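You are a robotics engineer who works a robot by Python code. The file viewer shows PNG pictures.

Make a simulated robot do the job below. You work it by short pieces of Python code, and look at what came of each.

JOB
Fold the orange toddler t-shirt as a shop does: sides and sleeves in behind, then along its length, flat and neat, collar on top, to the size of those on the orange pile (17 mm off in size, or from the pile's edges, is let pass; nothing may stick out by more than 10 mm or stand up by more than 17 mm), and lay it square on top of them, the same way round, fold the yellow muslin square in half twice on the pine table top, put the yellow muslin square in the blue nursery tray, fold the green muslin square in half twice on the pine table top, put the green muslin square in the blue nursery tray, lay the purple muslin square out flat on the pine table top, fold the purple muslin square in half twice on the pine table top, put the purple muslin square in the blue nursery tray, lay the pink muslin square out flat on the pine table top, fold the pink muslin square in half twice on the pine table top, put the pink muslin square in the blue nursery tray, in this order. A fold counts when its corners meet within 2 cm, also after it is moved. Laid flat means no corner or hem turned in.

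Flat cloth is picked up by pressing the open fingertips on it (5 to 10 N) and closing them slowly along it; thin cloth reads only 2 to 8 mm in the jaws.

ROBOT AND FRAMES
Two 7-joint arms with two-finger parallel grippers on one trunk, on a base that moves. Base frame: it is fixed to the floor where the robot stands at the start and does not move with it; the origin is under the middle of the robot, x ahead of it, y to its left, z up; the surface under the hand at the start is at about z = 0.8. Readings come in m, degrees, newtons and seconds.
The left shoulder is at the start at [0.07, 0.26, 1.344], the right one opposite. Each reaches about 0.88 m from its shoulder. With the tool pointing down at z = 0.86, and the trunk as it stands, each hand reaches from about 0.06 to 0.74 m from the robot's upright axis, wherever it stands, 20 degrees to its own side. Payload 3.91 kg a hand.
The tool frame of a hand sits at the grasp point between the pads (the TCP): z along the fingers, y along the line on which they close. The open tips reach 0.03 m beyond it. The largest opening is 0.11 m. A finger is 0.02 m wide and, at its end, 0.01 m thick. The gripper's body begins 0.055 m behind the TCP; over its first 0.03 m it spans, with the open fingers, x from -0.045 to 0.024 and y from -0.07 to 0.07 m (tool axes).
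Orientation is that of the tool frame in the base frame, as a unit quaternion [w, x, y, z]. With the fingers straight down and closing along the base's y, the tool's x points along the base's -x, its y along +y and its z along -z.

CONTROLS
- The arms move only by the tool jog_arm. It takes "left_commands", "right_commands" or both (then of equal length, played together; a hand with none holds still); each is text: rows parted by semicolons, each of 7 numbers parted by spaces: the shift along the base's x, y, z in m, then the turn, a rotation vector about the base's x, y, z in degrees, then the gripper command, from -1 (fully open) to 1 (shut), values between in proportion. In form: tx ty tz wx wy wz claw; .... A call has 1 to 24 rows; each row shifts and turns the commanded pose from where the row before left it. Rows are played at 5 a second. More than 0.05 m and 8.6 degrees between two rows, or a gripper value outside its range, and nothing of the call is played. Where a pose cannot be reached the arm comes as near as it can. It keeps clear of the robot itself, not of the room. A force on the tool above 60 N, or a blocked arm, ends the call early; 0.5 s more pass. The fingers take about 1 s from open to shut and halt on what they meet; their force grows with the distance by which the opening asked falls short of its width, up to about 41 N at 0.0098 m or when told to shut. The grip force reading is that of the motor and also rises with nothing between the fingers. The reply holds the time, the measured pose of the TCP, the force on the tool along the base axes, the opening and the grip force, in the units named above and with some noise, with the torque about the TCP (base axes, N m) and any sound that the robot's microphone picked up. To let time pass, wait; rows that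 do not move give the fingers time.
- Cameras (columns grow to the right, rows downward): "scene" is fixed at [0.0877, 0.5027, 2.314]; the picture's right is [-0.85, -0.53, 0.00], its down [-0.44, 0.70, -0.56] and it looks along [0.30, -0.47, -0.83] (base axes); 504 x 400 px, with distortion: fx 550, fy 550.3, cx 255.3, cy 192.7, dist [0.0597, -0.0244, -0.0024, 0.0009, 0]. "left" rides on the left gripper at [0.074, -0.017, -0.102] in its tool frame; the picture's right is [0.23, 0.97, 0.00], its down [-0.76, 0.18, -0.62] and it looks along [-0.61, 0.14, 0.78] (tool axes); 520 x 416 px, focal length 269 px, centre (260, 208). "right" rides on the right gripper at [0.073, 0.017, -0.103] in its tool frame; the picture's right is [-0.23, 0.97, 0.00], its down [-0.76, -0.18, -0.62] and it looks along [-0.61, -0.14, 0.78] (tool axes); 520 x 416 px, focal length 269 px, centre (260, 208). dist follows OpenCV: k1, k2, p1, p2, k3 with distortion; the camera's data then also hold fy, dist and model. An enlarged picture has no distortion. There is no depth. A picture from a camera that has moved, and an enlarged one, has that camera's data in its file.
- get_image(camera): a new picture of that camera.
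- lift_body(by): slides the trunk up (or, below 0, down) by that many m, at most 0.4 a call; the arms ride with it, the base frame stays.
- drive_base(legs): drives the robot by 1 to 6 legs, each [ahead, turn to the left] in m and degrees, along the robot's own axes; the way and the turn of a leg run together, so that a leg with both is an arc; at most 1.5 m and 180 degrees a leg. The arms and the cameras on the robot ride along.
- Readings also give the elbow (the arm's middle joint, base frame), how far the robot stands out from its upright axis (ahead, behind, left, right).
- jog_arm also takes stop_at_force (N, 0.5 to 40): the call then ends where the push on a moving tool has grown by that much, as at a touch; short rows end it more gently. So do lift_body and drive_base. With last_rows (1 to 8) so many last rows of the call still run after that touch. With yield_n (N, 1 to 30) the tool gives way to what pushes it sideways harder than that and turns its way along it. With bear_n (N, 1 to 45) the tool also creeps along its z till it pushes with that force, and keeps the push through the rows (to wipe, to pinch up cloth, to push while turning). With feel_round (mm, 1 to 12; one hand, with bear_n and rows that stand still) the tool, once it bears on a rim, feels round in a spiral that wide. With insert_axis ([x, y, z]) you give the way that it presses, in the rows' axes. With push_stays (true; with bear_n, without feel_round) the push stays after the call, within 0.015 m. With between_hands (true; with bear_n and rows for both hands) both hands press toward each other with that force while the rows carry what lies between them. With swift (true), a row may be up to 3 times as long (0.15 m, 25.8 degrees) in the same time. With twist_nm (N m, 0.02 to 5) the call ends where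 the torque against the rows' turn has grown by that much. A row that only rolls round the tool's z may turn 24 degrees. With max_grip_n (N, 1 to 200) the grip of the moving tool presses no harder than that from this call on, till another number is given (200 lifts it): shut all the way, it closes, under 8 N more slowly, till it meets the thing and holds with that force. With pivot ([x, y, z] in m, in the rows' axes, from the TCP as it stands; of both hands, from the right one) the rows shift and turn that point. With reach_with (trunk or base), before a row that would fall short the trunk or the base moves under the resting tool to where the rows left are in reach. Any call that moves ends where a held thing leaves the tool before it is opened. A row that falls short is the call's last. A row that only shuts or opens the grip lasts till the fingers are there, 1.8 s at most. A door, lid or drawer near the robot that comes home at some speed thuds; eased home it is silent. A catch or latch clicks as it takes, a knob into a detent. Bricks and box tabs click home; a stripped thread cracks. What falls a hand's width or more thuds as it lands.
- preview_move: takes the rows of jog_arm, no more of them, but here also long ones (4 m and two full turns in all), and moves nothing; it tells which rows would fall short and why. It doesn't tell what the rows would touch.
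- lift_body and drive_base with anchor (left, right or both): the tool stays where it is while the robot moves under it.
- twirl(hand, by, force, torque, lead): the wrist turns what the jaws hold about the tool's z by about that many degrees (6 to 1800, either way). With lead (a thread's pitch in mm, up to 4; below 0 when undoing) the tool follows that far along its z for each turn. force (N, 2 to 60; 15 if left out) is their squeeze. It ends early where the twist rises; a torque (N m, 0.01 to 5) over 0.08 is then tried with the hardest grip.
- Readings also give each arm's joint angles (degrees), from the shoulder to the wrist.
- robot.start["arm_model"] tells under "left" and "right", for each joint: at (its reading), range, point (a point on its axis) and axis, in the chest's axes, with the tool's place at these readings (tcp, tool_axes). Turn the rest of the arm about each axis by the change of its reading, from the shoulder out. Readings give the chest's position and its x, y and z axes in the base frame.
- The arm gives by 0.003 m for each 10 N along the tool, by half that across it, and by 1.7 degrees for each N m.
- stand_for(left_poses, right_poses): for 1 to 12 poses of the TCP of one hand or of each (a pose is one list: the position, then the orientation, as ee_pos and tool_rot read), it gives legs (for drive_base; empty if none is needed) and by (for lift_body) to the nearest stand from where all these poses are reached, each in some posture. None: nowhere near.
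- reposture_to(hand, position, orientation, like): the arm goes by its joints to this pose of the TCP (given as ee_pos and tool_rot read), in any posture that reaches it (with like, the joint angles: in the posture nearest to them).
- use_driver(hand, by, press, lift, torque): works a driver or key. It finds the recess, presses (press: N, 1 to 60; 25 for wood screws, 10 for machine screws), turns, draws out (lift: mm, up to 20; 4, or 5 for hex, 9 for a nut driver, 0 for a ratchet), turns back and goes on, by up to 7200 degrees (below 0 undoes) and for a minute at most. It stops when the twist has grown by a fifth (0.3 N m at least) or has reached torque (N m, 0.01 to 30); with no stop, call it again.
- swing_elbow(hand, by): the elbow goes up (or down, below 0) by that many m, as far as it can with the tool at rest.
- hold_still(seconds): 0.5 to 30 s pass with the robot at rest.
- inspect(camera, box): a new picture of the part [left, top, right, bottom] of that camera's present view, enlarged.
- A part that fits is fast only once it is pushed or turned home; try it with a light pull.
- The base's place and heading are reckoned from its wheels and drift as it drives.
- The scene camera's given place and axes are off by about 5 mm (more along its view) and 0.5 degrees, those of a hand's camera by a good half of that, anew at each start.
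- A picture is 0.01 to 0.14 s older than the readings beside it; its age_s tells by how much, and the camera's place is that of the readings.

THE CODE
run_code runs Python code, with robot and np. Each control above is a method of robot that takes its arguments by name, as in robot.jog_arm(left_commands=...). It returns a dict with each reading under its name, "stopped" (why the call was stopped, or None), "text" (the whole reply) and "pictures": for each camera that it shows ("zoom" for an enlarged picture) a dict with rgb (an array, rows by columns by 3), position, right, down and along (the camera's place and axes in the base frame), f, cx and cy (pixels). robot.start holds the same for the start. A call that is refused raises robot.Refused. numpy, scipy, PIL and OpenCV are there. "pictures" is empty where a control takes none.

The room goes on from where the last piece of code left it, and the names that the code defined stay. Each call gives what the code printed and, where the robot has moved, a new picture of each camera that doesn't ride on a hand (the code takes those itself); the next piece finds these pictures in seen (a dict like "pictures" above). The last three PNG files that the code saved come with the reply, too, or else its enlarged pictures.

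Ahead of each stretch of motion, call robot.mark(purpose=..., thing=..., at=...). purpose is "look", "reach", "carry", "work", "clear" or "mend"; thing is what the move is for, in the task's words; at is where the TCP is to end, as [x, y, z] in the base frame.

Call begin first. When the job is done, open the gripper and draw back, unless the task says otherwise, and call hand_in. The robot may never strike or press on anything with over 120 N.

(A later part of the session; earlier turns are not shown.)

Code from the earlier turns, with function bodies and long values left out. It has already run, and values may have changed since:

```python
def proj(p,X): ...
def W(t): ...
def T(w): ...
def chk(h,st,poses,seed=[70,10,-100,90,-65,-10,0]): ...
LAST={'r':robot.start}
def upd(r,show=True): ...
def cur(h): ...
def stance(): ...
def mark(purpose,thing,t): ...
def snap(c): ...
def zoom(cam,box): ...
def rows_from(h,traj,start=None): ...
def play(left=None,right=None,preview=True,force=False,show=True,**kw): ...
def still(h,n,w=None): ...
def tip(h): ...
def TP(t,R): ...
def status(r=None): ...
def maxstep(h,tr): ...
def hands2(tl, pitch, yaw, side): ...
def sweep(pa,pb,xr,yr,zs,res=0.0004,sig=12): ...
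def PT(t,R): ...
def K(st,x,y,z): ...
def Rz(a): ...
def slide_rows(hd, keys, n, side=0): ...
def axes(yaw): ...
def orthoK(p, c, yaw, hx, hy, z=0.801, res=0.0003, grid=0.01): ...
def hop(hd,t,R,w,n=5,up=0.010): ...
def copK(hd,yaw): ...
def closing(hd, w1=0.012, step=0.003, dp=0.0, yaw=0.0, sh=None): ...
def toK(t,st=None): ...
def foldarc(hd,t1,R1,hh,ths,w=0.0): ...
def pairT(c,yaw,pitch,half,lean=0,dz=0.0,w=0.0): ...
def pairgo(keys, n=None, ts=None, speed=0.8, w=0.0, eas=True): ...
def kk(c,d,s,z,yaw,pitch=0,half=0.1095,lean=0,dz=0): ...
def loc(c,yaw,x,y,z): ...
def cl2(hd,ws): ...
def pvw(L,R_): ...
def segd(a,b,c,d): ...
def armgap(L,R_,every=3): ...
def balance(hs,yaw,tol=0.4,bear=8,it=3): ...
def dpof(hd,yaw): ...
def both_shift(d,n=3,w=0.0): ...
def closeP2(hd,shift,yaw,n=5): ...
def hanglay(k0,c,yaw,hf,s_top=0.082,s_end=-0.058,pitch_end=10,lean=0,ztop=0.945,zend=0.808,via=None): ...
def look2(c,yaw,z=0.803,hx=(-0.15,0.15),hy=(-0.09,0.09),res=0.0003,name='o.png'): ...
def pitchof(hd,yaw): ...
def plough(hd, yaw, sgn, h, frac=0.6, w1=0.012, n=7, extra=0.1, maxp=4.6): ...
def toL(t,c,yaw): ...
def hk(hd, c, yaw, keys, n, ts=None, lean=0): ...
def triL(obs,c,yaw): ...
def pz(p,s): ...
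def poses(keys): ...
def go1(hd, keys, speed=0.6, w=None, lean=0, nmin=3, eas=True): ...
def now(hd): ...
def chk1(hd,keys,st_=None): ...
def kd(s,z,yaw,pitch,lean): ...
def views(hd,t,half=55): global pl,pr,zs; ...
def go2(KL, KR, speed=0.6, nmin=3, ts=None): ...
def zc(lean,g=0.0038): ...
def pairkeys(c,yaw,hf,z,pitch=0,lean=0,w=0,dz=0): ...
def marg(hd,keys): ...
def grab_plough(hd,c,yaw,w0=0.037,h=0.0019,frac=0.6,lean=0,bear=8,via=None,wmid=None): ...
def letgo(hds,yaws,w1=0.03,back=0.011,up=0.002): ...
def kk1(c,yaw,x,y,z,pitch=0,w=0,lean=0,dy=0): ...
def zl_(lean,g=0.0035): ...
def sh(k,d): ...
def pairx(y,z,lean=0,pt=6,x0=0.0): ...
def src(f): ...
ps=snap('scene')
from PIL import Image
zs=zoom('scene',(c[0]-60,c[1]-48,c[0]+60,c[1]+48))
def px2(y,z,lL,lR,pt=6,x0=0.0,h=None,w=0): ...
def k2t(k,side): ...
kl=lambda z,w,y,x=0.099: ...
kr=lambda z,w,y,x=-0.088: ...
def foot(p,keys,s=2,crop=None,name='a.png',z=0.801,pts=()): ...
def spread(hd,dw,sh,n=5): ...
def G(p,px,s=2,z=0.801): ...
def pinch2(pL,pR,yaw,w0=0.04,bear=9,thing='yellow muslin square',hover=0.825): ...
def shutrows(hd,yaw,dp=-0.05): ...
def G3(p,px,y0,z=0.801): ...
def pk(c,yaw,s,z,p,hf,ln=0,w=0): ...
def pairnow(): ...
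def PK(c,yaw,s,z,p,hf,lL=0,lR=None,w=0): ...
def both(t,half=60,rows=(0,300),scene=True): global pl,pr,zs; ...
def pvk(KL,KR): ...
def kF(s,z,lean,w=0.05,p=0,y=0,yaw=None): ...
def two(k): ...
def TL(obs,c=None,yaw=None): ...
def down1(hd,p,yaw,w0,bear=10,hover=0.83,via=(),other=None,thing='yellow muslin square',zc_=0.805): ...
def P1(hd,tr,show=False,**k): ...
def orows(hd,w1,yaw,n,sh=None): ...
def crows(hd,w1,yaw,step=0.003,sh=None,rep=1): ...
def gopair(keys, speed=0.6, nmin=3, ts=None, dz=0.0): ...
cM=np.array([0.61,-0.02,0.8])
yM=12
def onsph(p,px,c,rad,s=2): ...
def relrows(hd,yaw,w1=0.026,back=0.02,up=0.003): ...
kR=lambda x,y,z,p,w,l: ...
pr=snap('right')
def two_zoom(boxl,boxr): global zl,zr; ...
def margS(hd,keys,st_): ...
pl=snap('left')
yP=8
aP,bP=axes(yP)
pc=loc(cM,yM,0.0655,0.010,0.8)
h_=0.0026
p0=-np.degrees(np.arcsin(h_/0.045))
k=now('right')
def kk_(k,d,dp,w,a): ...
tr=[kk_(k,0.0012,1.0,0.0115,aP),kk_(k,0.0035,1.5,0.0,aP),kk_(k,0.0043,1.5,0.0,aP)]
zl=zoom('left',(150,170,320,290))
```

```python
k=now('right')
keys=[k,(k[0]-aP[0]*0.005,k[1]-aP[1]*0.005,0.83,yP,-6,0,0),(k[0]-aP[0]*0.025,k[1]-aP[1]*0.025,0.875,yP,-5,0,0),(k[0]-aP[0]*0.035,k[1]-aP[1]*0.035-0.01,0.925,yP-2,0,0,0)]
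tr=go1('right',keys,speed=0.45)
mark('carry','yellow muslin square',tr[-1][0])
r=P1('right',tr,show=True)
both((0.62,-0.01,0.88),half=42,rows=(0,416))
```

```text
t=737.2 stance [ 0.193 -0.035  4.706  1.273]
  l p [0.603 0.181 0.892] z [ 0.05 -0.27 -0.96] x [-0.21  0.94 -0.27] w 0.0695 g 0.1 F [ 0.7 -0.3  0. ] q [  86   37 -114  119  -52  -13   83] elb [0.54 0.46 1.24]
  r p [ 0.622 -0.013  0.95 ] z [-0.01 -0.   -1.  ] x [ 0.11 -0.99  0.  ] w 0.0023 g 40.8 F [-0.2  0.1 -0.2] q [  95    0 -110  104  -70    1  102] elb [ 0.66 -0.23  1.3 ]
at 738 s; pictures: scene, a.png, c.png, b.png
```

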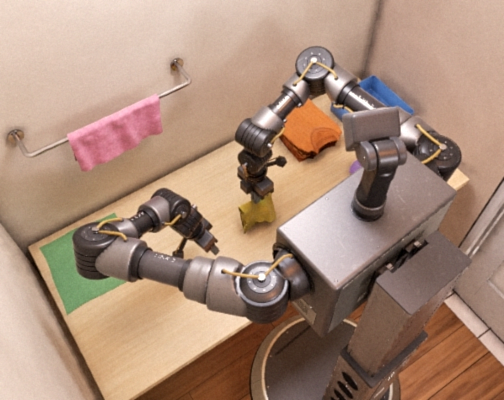

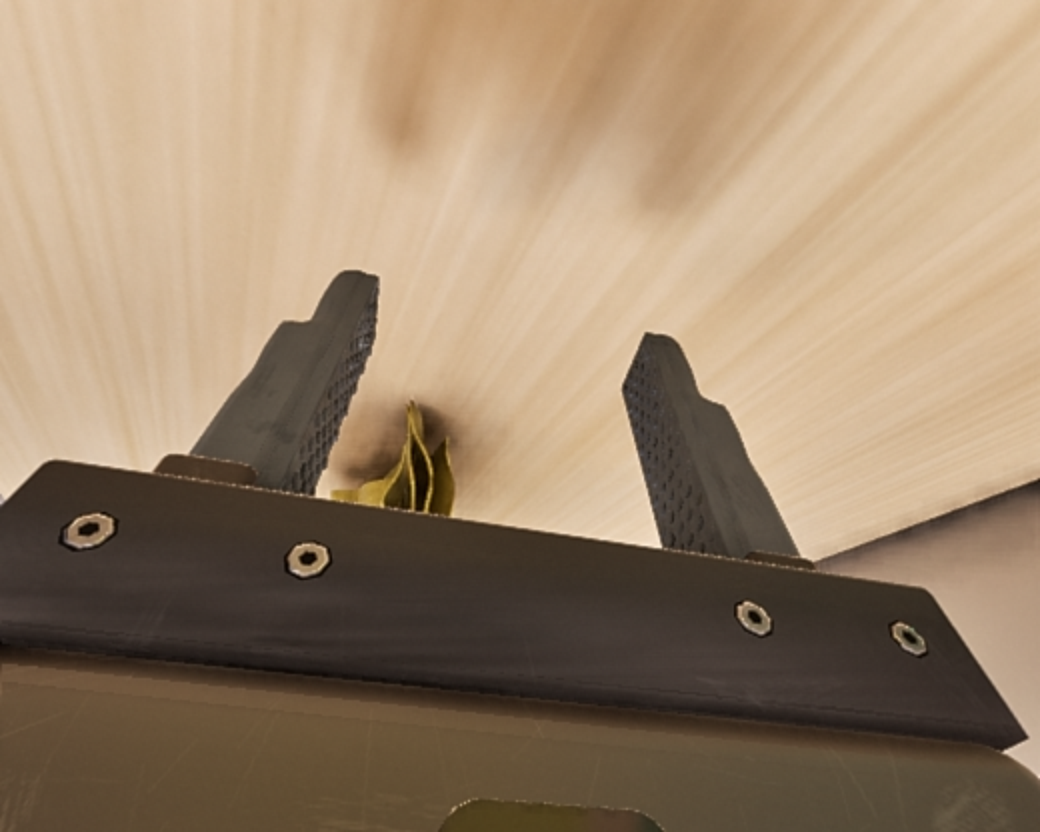

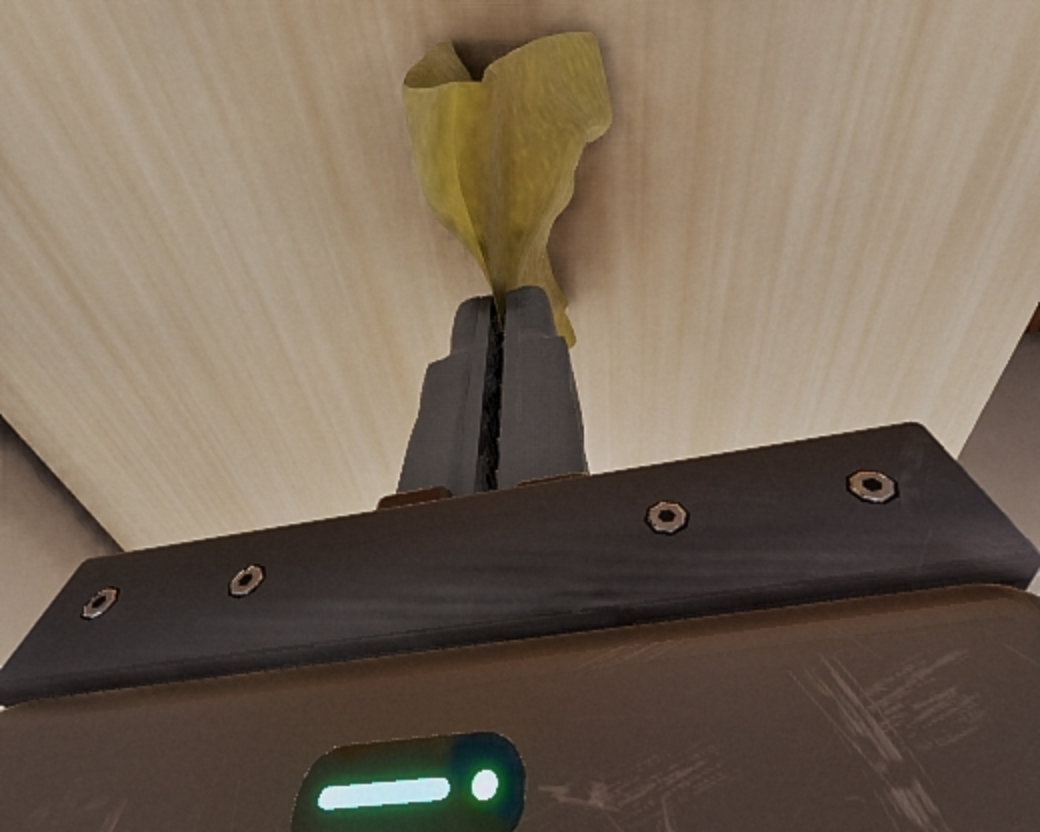

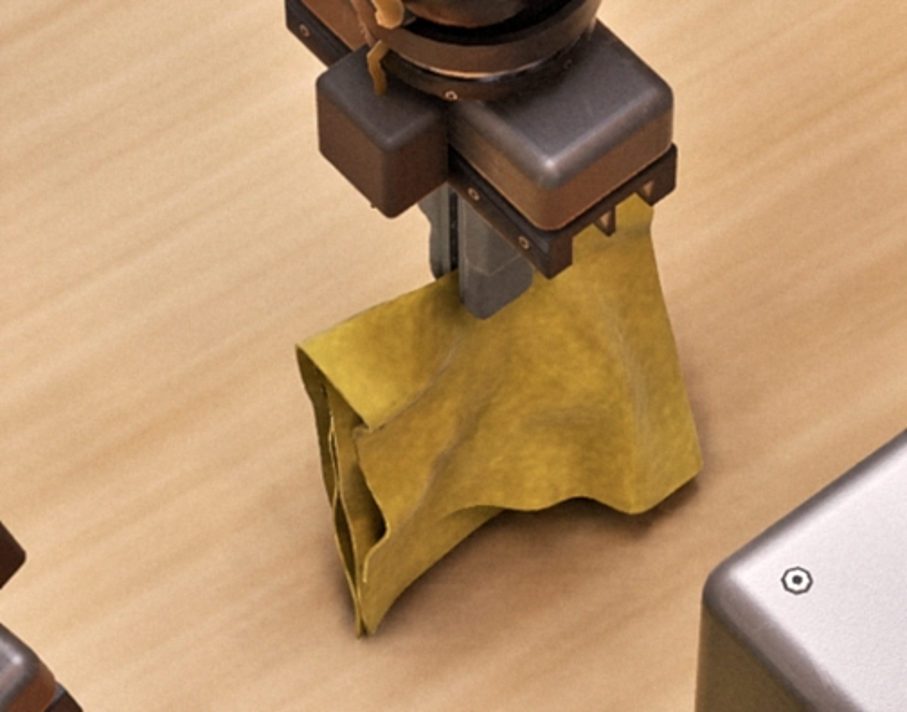

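```python
zl=zoom('left',(160,190,250,262)); Image.fromarray(zl['rgb']).resize((1040,832),Image.BICUBIC).save('a.png')
c=proj(ps,W(np.array([0.61,0.045,0.86]))); zs2=zoom('scene',(c[0]-20,c[1]-22,c[0]+20,c[1]+14)); print(zs2['rgb'].shape)
Image.fromarray(zs2['rgb']).resize((zs2['rgb'].shape[1]*2,zs2['rgb'].shape[0]*2),Image.BICUBIC).save('b.png')
print(toL(tip('right'),cM,yM))
print('low',TL([(pl,(412,399),2),(zs,(360,637),1.8)],cM,yM),'L4',TL([(pl,(405,445),2),(zs,(365,582),1.8)],cM,yM))
print('sp top',TL([(pr,(597,35),2),(zs,(701,468),1.8)],cM,yM))
```

```text
(396, 504, 3)
[0.013 0.004 0.92 ]
low (array([  3.7,  59.7, 793.7]), [0.0007, 0.0007]) L4 (array([  5. ,  55.7, 820.1]), [0.0004, 0.0004])
sp top (array([-36.7, -43.6, 815.5]), [0.0012, 0.0012])
at 738 s; pictures: a.png, b.png
```

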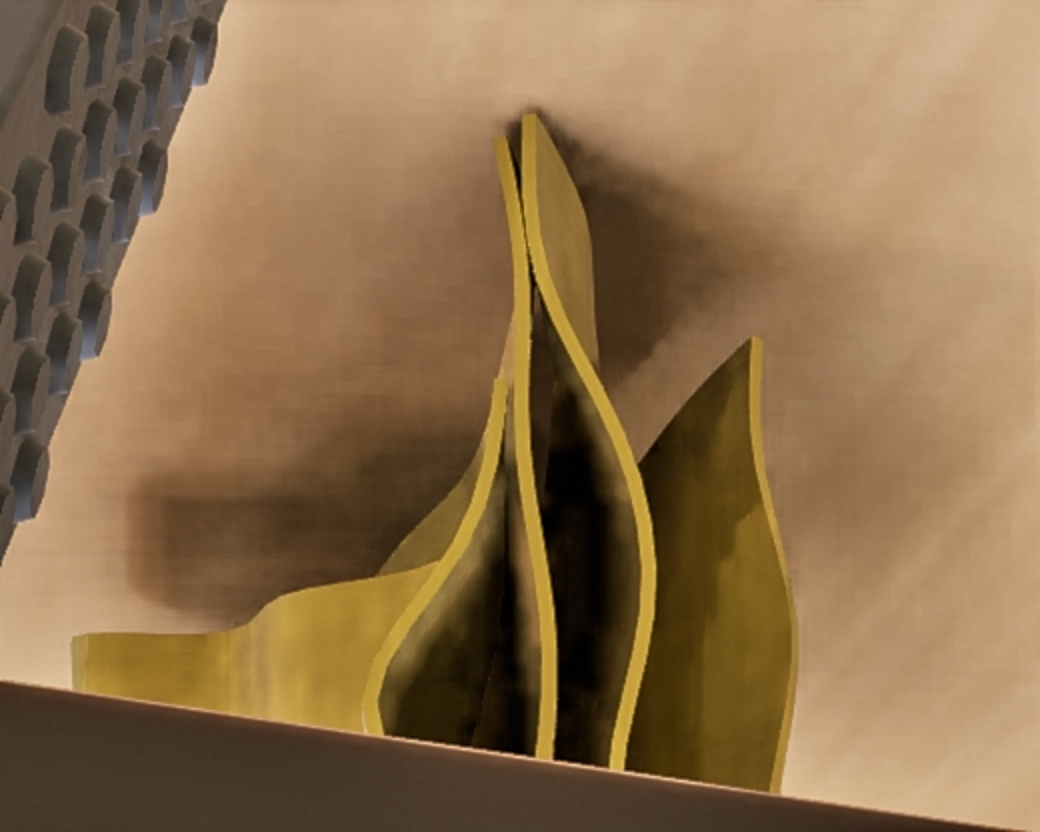

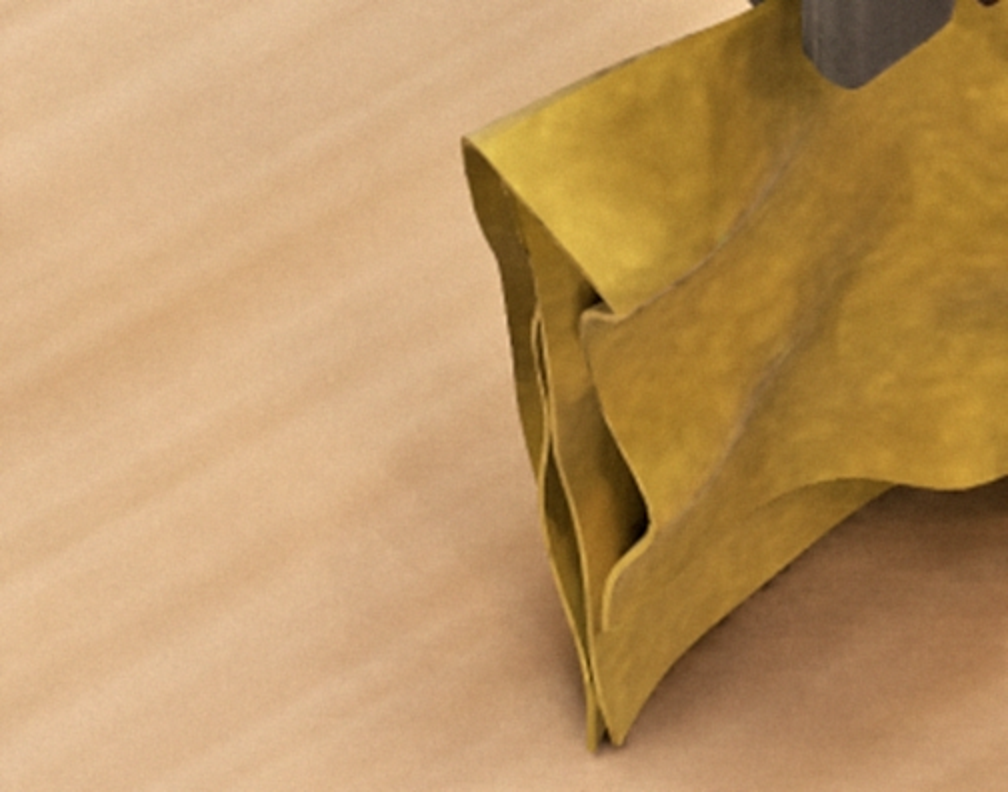

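```python
k=now('right'); v0=-0.02
keys=[k,(0.66,v0,0.945,40,-3,0,0),(0.76,v0,0.95,120,-12,0,0),(0.83,v0,0.935,180,-30,0,0)]
lay=[(0.83-d,v0,z,180,p,0,0) for d,z,p in [(0.01,0.92,-32),(0.04,0.908,-32),(0.07,0.897,-32),(0.105,0.876,-32),(0.14,0.848,-30),(0.165,0.823,-28),(0.176,0.812,-26)]]
print(marg('right',keys+lay))
tr=go1('right',keys,speed=0.9); print(len(tr),pvw(None,tr))
mark('mend','yellow muslin square',tr[-1][0])
r=P1('right',tr,show=True)
both((0.83,v0,0.88),half=42,rows=(0,300))
```

```text
([17, 17, 11, 15, 14, 13, 12, 11, 9, 9, 9], [102, 61, -34, -94, -92, -84, -76, -68, -63, -62, -63])
30 every row is in reach
t=745.1 stance [ 0.193 -0.035  4.706  1.271]
  l p [0.603 0.181 0.892] z [ 0.05 -0.27 -0.96] x [-0.21  0.94 -0.27] w 0.0695 g 0.2 F [ 0.7 -0.4 -0.1] q [  86   38 -113  119  -52  -13   83] elb [0.54 0.46 1.24]
  r p [ 0.815 -0.021  0.962] z [ 0.5   0.   -0.87] x [0. 1. 0.] w 0.0023 g 41.0 F [-0.1  0.2 -0.6] q [ 102   -4 -127   85  -56  -15  -86] elb [ 0.65 -0.21  1.33]
at 746 s; pictures: scene, a.png, c.png, b.png
```

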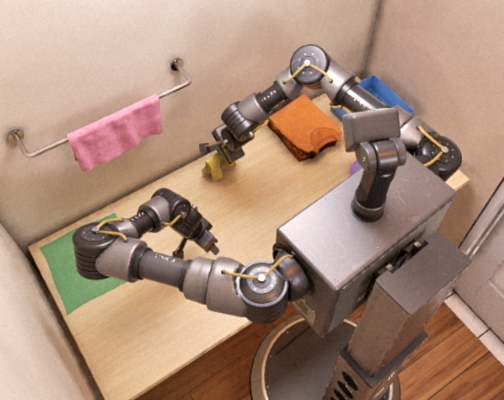

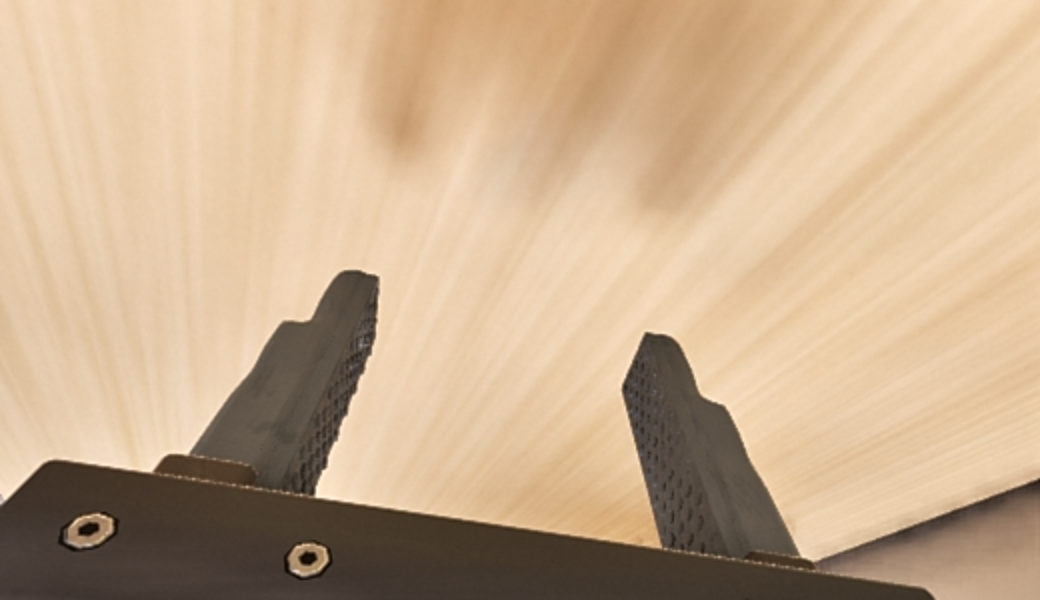

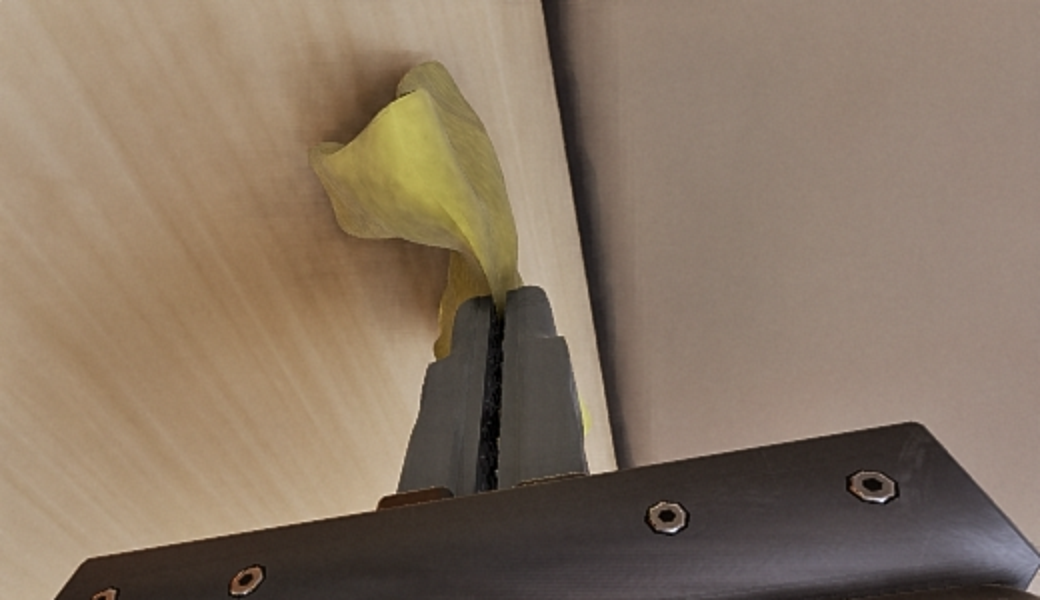

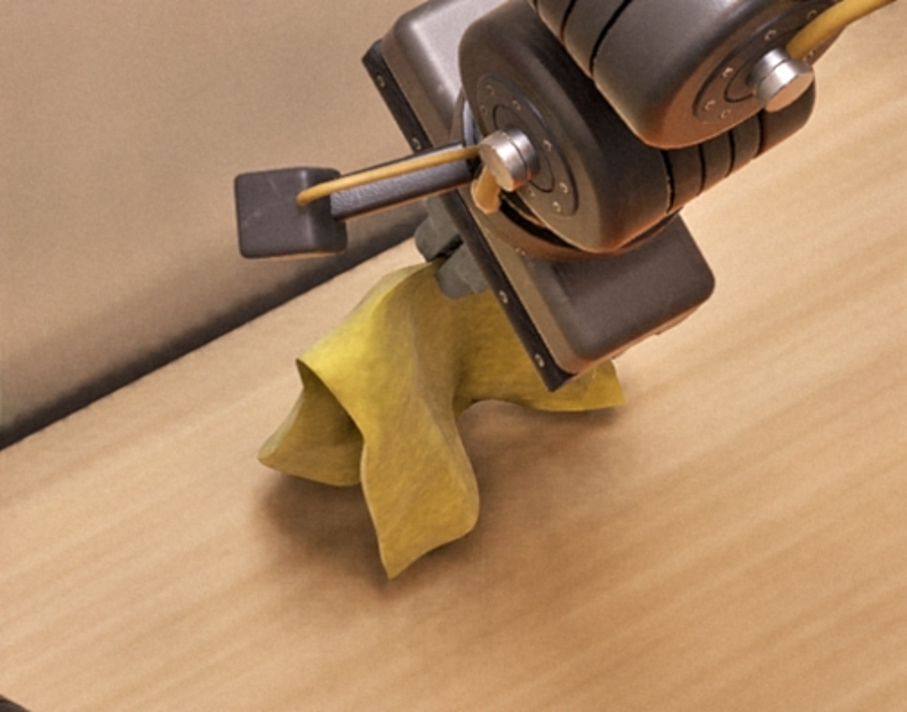

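```python
k=now('right')
keys=[k,(0.75,v0,0.945,140,-10,0,0),(0.66,v0-0.01,0.935,90,0,0,0),(0.66,v0-0.01,0.915,90,0,0,0),(0.664,v0-0.01,0.885,90,0,0,0)]
print(marg('right',keys))
tr=go1('right',keys,speed=0.85); print(len(tr),pvw(None,tr))
mark('mend','yellow muslin square',tr[-1][0])
r=P1('right',tr,show=True)
both((0.66,v0,0.84),half=45,rows=(0,300))
```

```text
([15, 13, 18, 18, 17], [-94, -49, 12, 10, 7])
26 every row is in reach
t=752.7 stance [ 0.193 -0.035  4.706  1.269]
  l p [0.603 0.181 0.892] z [ 0.05 -0.27 -0.96] x [-0.21  0.94 -0.27] w 0.0695 g 0.1 F [ 0.6 -0.5 -0.2] q [  86   38 -113  119  -52  -13   83] elb [0.54 0.46 1.24]
  r p [ 0.664 -0.029  0.915] z [ 0.   -0.01 -1.  ] x [1. 0. 0.] w 0.0023 g 40.9 F [-0.4 -0.1 -0.2] q [  94    2 -115   96  -66    1    8] elb [ 0.66 -0.24  1.28]
at 753 s; pictures: scene, a.png, c.png, b.png
```

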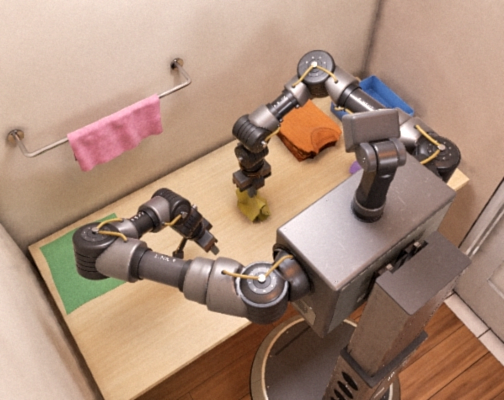

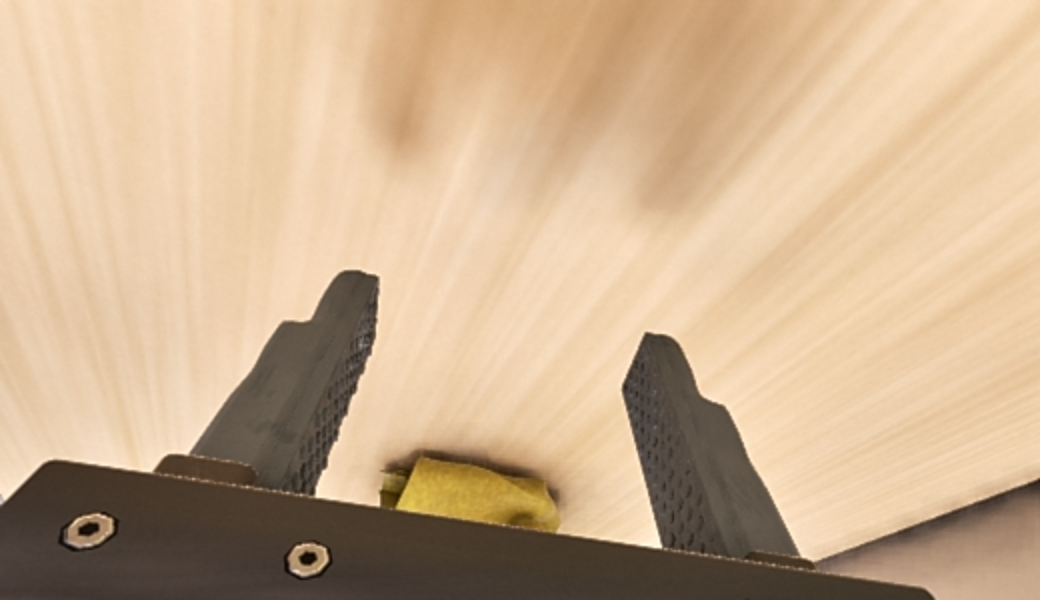

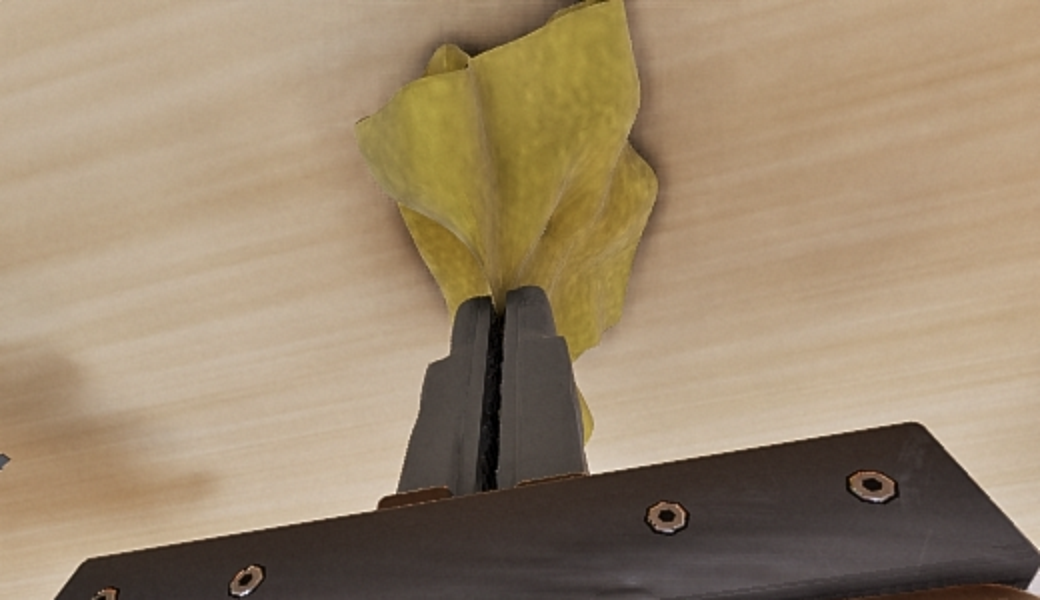

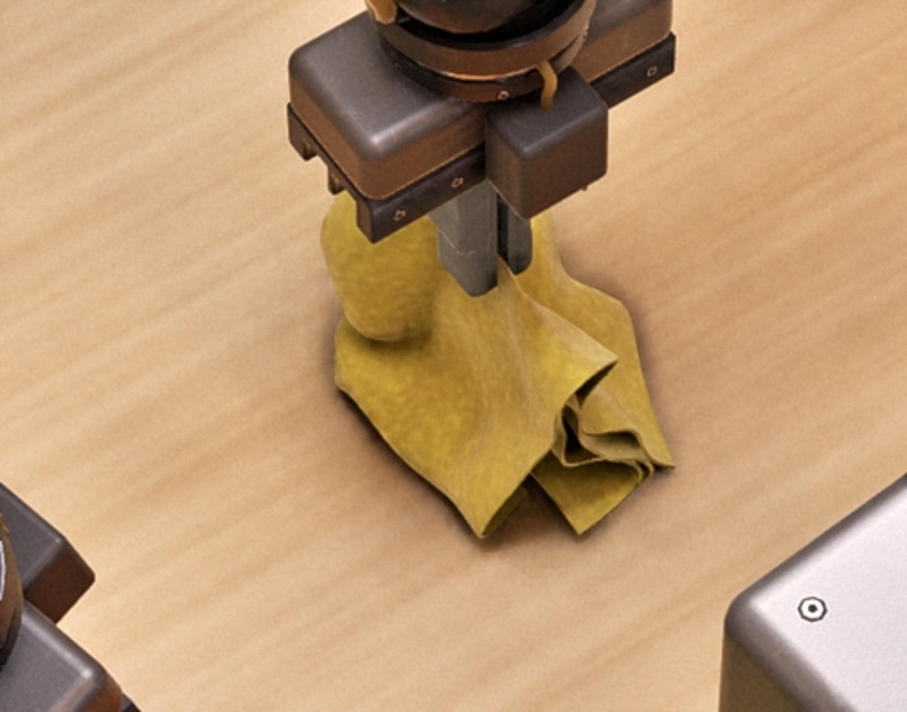

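```python
k=now('right'); yU=120; aU,bU=axes(yU); cU=np.array([0.66,-0.02,0.8])
kU=lambda s,z,p: (*loc(cU,yU,s,0,z),yU,p,0,0)
keys=[k,(0.655,-0.02,0.925,95,3,0,0),kU(0.12,0.945,15),kU(0.19,0.93,32)]
lay=[kU(0.18,0.915,34),kU(0.15,0.907,34),kU(0.11,0.90,34),kU(0.075,0.88,33),kU(0.045,0.852,31),kU(0.022,0.825,28),kU(0.012,0.813,26)]
print(marg('right',keys+lay))
kl_=(0.60,0.30,0.90,yM,0,0.05,10)
L,R_=go2([now('left'),(0.60,0.24,0.88,yM,0,0.06,13),kl_,kl_],keys,speed=0.8); print(len(L),pvw(L,R_)); armgap(L,R_,4)
```

```text
([17, 19, 20, 22, 25, 29, 29, 28, 27, 26, 25], [7, 6, -14, -21, -26, -29, -33, -38, -43, -47, -48])
16 every row is in reach
0 wrist 0.279 fore 0.279 [  82.   40. -105.  119.  -59.  -14.   81.] [  94.    2. -114.   97.  -66.    1.    8.]
4 wrist 0.330 fore 0.330 [  82.   48. -102.  120.  -64.  -11.   76.] [  98.    4. -112.  102.  -65.    3.    7.]
8 wrist 0.325 fore 0.325 [  87.   53. -104.  119.  -66.   -7.   71.] [  97.   -0. -107.  100.  -62.    5.   -9.]
12 wrist 0.298 fore 0.298 [  88.   54. -105.  119.  -67.   -6.   70.] [  89.   -2. -101.   97.  -57.    5.  -16.]
15 wrist 0.295 fore 0.295 [  88.   54. -105.  119.  -67.   -6.   70.] [ 82.  -0. -97.  95. -54.   3. -22.]
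at 753 s; pictures: scene
```

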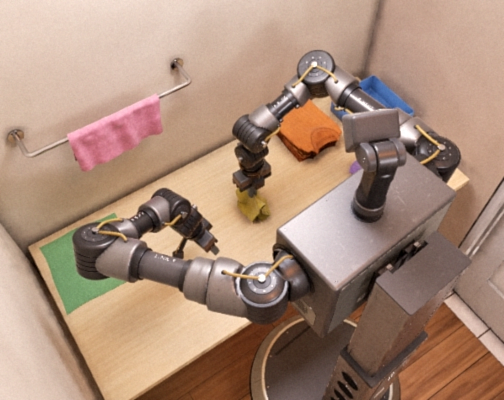

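```python
mark('mend','yellow muslin square',R_[-1][0])
r=play(L,R_)
both((0.57,0.13,0.87),half=45,rows=(0,300))
```

```text
t=756.7 stance [ 0.193 -0.035  4.706  1.271]
  l p [0.599 0.305 0.93 ] z [ 0.04 -0.18 -0.98] x [-0.21  0.96 -0.18] w 0.0505 g 0.0 F [ 0.8 -0.5 -0.1] q [  95   53 -116  119  -59   -5   71] elb [0.47 0.53 1.28]
  r p [0.574 0.13  0.955] z [-0.27  0.47 -0.84] x [ 0.87  0.5  -0.  ] w 0.0021 g 40.9 F [-0.3  0.2 -0.5] q [  86   -1 -104   96  -46    5  -19] elb [ 0.66 -0.22  1.24]
at 758 s; pictures: scene, a.png, c.png, b.png
```

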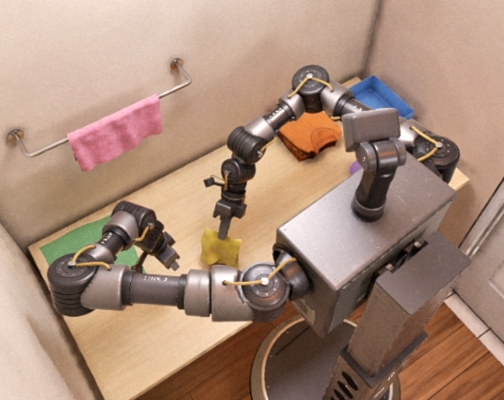

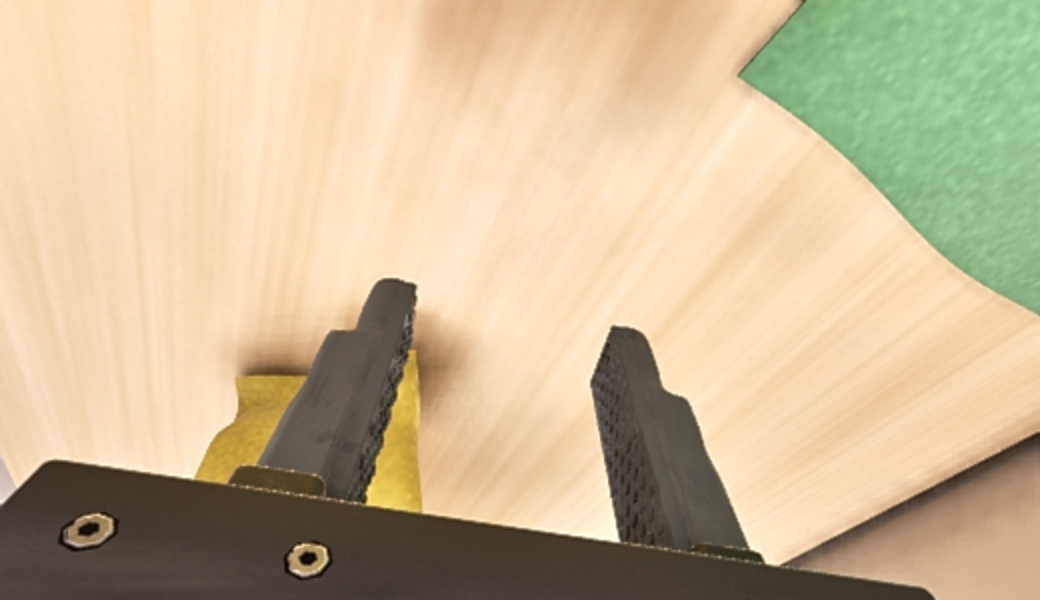

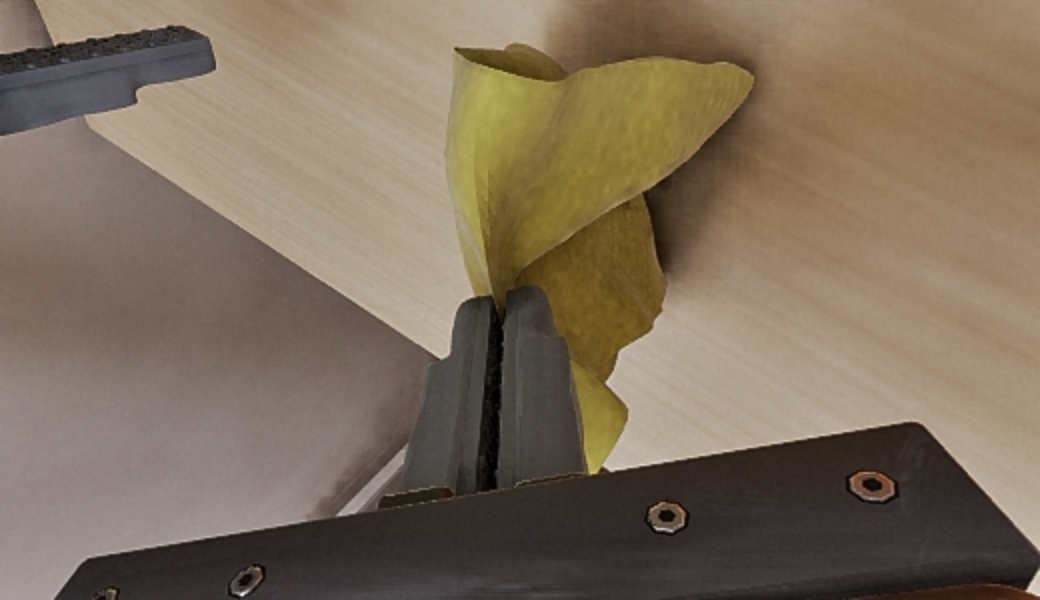

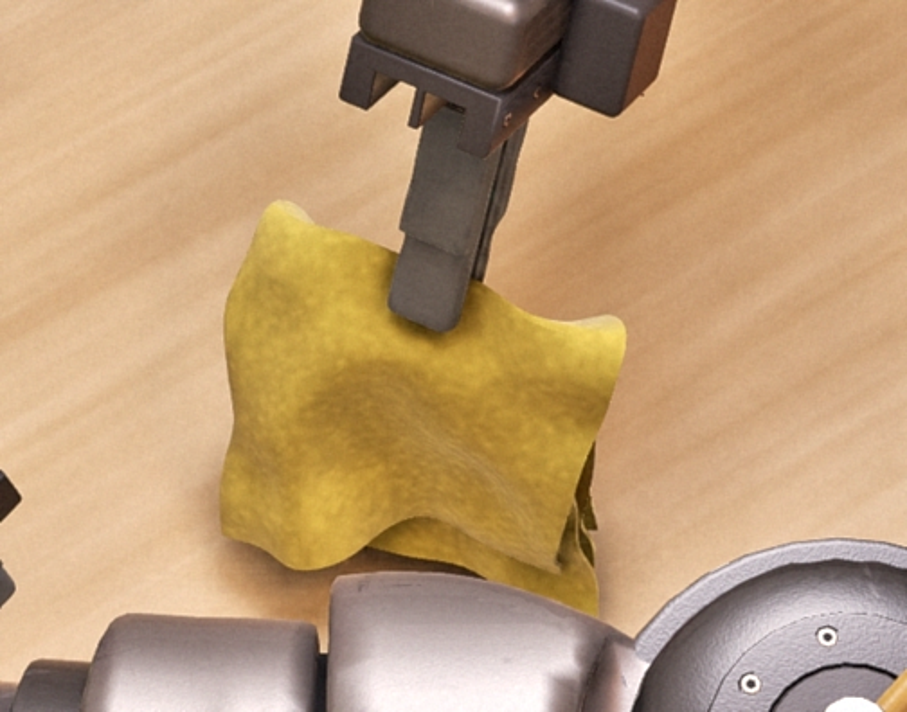

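```python
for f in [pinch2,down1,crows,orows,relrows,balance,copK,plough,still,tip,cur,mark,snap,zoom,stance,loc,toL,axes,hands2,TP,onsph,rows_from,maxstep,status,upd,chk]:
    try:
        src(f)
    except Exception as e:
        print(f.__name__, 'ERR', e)
print(now('left')); print(now('right')); print(stance())
both((0.57,0.14,0.88),half=70,rows=(0,416))
```

```text
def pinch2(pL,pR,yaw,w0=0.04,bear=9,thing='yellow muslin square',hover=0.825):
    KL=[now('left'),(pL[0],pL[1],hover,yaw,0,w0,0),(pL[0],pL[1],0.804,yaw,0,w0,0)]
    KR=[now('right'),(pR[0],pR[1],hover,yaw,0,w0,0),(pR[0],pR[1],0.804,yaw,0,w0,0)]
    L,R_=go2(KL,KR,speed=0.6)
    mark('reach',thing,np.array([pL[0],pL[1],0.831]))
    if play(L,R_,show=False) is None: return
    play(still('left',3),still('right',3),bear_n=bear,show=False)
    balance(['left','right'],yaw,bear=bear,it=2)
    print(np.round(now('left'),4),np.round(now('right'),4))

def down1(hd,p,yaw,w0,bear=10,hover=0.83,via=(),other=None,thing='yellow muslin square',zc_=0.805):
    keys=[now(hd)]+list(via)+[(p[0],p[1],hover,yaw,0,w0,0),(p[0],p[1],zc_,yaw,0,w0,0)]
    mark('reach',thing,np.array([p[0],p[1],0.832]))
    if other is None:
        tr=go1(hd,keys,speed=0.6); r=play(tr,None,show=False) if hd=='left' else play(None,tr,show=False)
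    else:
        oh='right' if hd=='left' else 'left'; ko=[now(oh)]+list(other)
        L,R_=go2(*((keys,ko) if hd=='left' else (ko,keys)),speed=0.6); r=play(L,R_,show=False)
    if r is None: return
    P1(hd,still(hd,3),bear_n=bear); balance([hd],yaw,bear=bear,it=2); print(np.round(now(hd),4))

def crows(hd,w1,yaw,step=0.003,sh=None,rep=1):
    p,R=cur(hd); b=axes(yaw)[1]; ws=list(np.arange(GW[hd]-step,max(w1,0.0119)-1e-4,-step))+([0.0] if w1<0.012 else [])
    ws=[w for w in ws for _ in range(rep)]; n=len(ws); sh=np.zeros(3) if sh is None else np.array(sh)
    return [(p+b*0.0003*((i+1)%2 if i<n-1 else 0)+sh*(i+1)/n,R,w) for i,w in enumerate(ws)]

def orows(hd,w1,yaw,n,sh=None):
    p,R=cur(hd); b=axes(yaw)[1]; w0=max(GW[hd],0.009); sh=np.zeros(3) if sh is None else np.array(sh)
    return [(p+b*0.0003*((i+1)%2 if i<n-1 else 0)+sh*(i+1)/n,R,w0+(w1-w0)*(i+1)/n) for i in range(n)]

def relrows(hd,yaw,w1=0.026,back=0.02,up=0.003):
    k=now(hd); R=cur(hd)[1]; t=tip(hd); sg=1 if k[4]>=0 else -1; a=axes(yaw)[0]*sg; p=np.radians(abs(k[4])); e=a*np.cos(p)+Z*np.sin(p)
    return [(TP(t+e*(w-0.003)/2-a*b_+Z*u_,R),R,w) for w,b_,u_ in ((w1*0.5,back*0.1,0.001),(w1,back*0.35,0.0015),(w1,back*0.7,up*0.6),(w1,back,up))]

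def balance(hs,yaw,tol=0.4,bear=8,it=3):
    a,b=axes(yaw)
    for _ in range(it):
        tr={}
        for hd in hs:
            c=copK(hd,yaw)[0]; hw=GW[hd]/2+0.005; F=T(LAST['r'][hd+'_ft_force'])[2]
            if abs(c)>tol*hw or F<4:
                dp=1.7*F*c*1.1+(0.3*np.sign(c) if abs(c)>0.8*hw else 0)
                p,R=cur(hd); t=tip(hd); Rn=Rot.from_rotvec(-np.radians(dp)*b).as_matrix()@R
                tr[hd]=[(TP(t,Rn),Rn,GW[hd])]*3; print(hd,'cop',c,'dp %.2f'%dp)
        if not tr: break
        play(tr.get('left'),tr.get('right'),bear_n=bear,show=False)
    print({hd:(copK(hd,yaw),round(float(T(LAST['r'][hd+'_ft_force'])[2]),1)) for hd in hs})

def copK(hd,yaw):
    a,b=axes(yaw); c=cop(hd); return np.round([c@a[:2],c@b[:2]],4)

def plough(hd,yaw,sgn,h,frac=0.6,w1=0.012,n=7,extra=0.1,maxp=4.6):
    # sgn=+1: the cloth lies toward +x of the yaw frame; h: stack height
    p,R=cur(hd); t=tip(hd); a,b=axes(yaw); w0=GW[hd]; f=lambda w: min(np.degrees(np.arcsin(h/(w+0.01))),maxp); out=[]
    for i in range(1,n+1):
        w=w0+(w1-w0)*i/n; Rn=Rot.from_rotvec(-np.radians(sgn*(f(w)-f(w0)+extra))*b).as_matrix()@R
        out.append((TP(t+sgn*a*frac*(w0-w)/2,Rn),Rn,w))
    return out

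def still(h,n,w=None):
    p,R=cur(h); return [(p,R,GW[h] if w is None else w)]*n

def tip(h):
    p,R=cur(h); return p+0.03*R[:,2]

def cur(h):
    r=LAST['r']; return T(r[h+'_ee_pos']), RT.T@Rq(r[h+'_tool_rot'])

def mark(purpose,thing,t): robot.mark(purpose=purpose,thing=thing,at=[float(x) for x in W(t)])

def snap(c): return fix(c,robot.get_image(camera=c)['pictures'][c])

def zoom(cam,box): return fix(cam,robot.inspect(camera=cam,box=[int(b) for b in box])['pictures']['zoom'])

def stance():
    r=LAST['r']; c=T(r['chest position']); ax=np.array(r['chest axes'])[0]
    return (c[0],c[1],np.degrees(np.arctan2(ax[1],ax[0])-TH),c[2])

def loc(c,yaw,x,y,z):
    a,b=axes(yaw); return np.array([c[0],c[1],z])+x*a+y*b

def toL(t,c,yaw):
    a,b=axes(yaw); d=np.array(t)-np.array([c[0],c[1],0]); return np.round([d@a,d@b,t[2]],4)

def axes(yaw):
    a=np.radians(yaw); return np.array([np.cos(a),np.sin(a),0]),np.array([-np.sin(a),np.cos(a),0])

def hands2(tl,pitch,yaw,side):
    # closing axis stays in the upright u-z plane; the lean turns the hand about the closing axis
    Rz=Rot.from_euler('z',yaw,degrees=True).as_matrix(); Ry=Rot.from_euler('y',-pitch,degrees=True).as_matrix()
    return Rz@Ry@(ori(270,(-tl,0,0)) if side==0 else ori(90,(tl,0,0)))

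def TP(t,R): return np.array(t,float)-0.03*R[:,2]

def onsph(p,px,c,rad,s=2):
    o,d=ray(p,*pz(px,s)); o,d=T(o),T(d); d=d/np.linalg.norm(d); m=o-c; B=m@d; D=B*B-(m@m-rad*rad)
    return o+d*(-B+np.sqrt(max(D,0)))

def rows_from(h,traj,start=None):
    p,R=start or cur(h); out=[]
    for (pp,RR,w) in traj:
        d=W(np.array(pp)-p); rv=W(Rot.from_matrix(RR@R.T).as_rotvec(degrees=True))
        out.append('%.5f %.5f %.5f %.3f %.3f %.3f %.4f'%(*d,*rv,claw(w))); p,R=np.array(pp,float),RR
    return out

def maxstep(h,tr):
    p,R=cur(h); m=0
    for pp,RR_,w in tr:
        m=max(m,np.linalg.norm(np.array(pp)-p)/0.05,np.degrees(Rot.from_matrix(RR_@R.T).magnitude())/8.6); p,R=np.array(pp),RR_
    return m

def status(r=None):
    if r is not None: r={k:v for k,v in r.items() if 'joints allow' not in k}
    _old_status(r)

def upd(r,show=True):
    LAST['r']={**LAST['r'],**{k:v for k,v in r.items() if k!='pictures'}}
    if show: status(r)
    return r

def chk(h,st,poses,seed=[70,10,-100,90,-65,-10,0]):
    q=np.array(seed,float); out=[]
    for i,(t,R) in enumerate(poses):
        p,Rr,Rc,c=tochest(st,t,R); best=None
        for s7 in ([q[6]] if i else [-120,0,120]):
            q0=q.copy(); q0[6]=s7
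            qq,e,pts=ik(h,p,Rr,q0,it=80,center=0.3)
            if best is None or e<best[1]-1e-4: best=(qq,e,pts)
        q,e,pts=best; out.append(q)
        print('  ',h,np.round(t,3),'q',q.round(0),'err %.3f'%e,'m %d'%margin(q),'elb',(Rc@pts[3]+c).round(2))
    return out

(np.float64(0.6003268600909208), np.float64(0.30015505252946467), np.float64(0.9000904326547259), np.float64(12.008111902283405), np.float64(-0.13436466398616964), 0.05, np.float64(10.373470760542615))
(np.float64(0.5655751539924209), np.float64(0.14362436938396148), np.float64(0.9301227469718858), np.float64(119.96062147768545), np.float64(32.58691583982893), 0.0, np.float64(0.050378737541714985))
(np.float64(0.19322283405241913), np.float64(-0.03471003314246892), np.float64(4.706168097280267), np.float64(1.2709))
at 759 s; pictures: a.png, c.png, b.png
```

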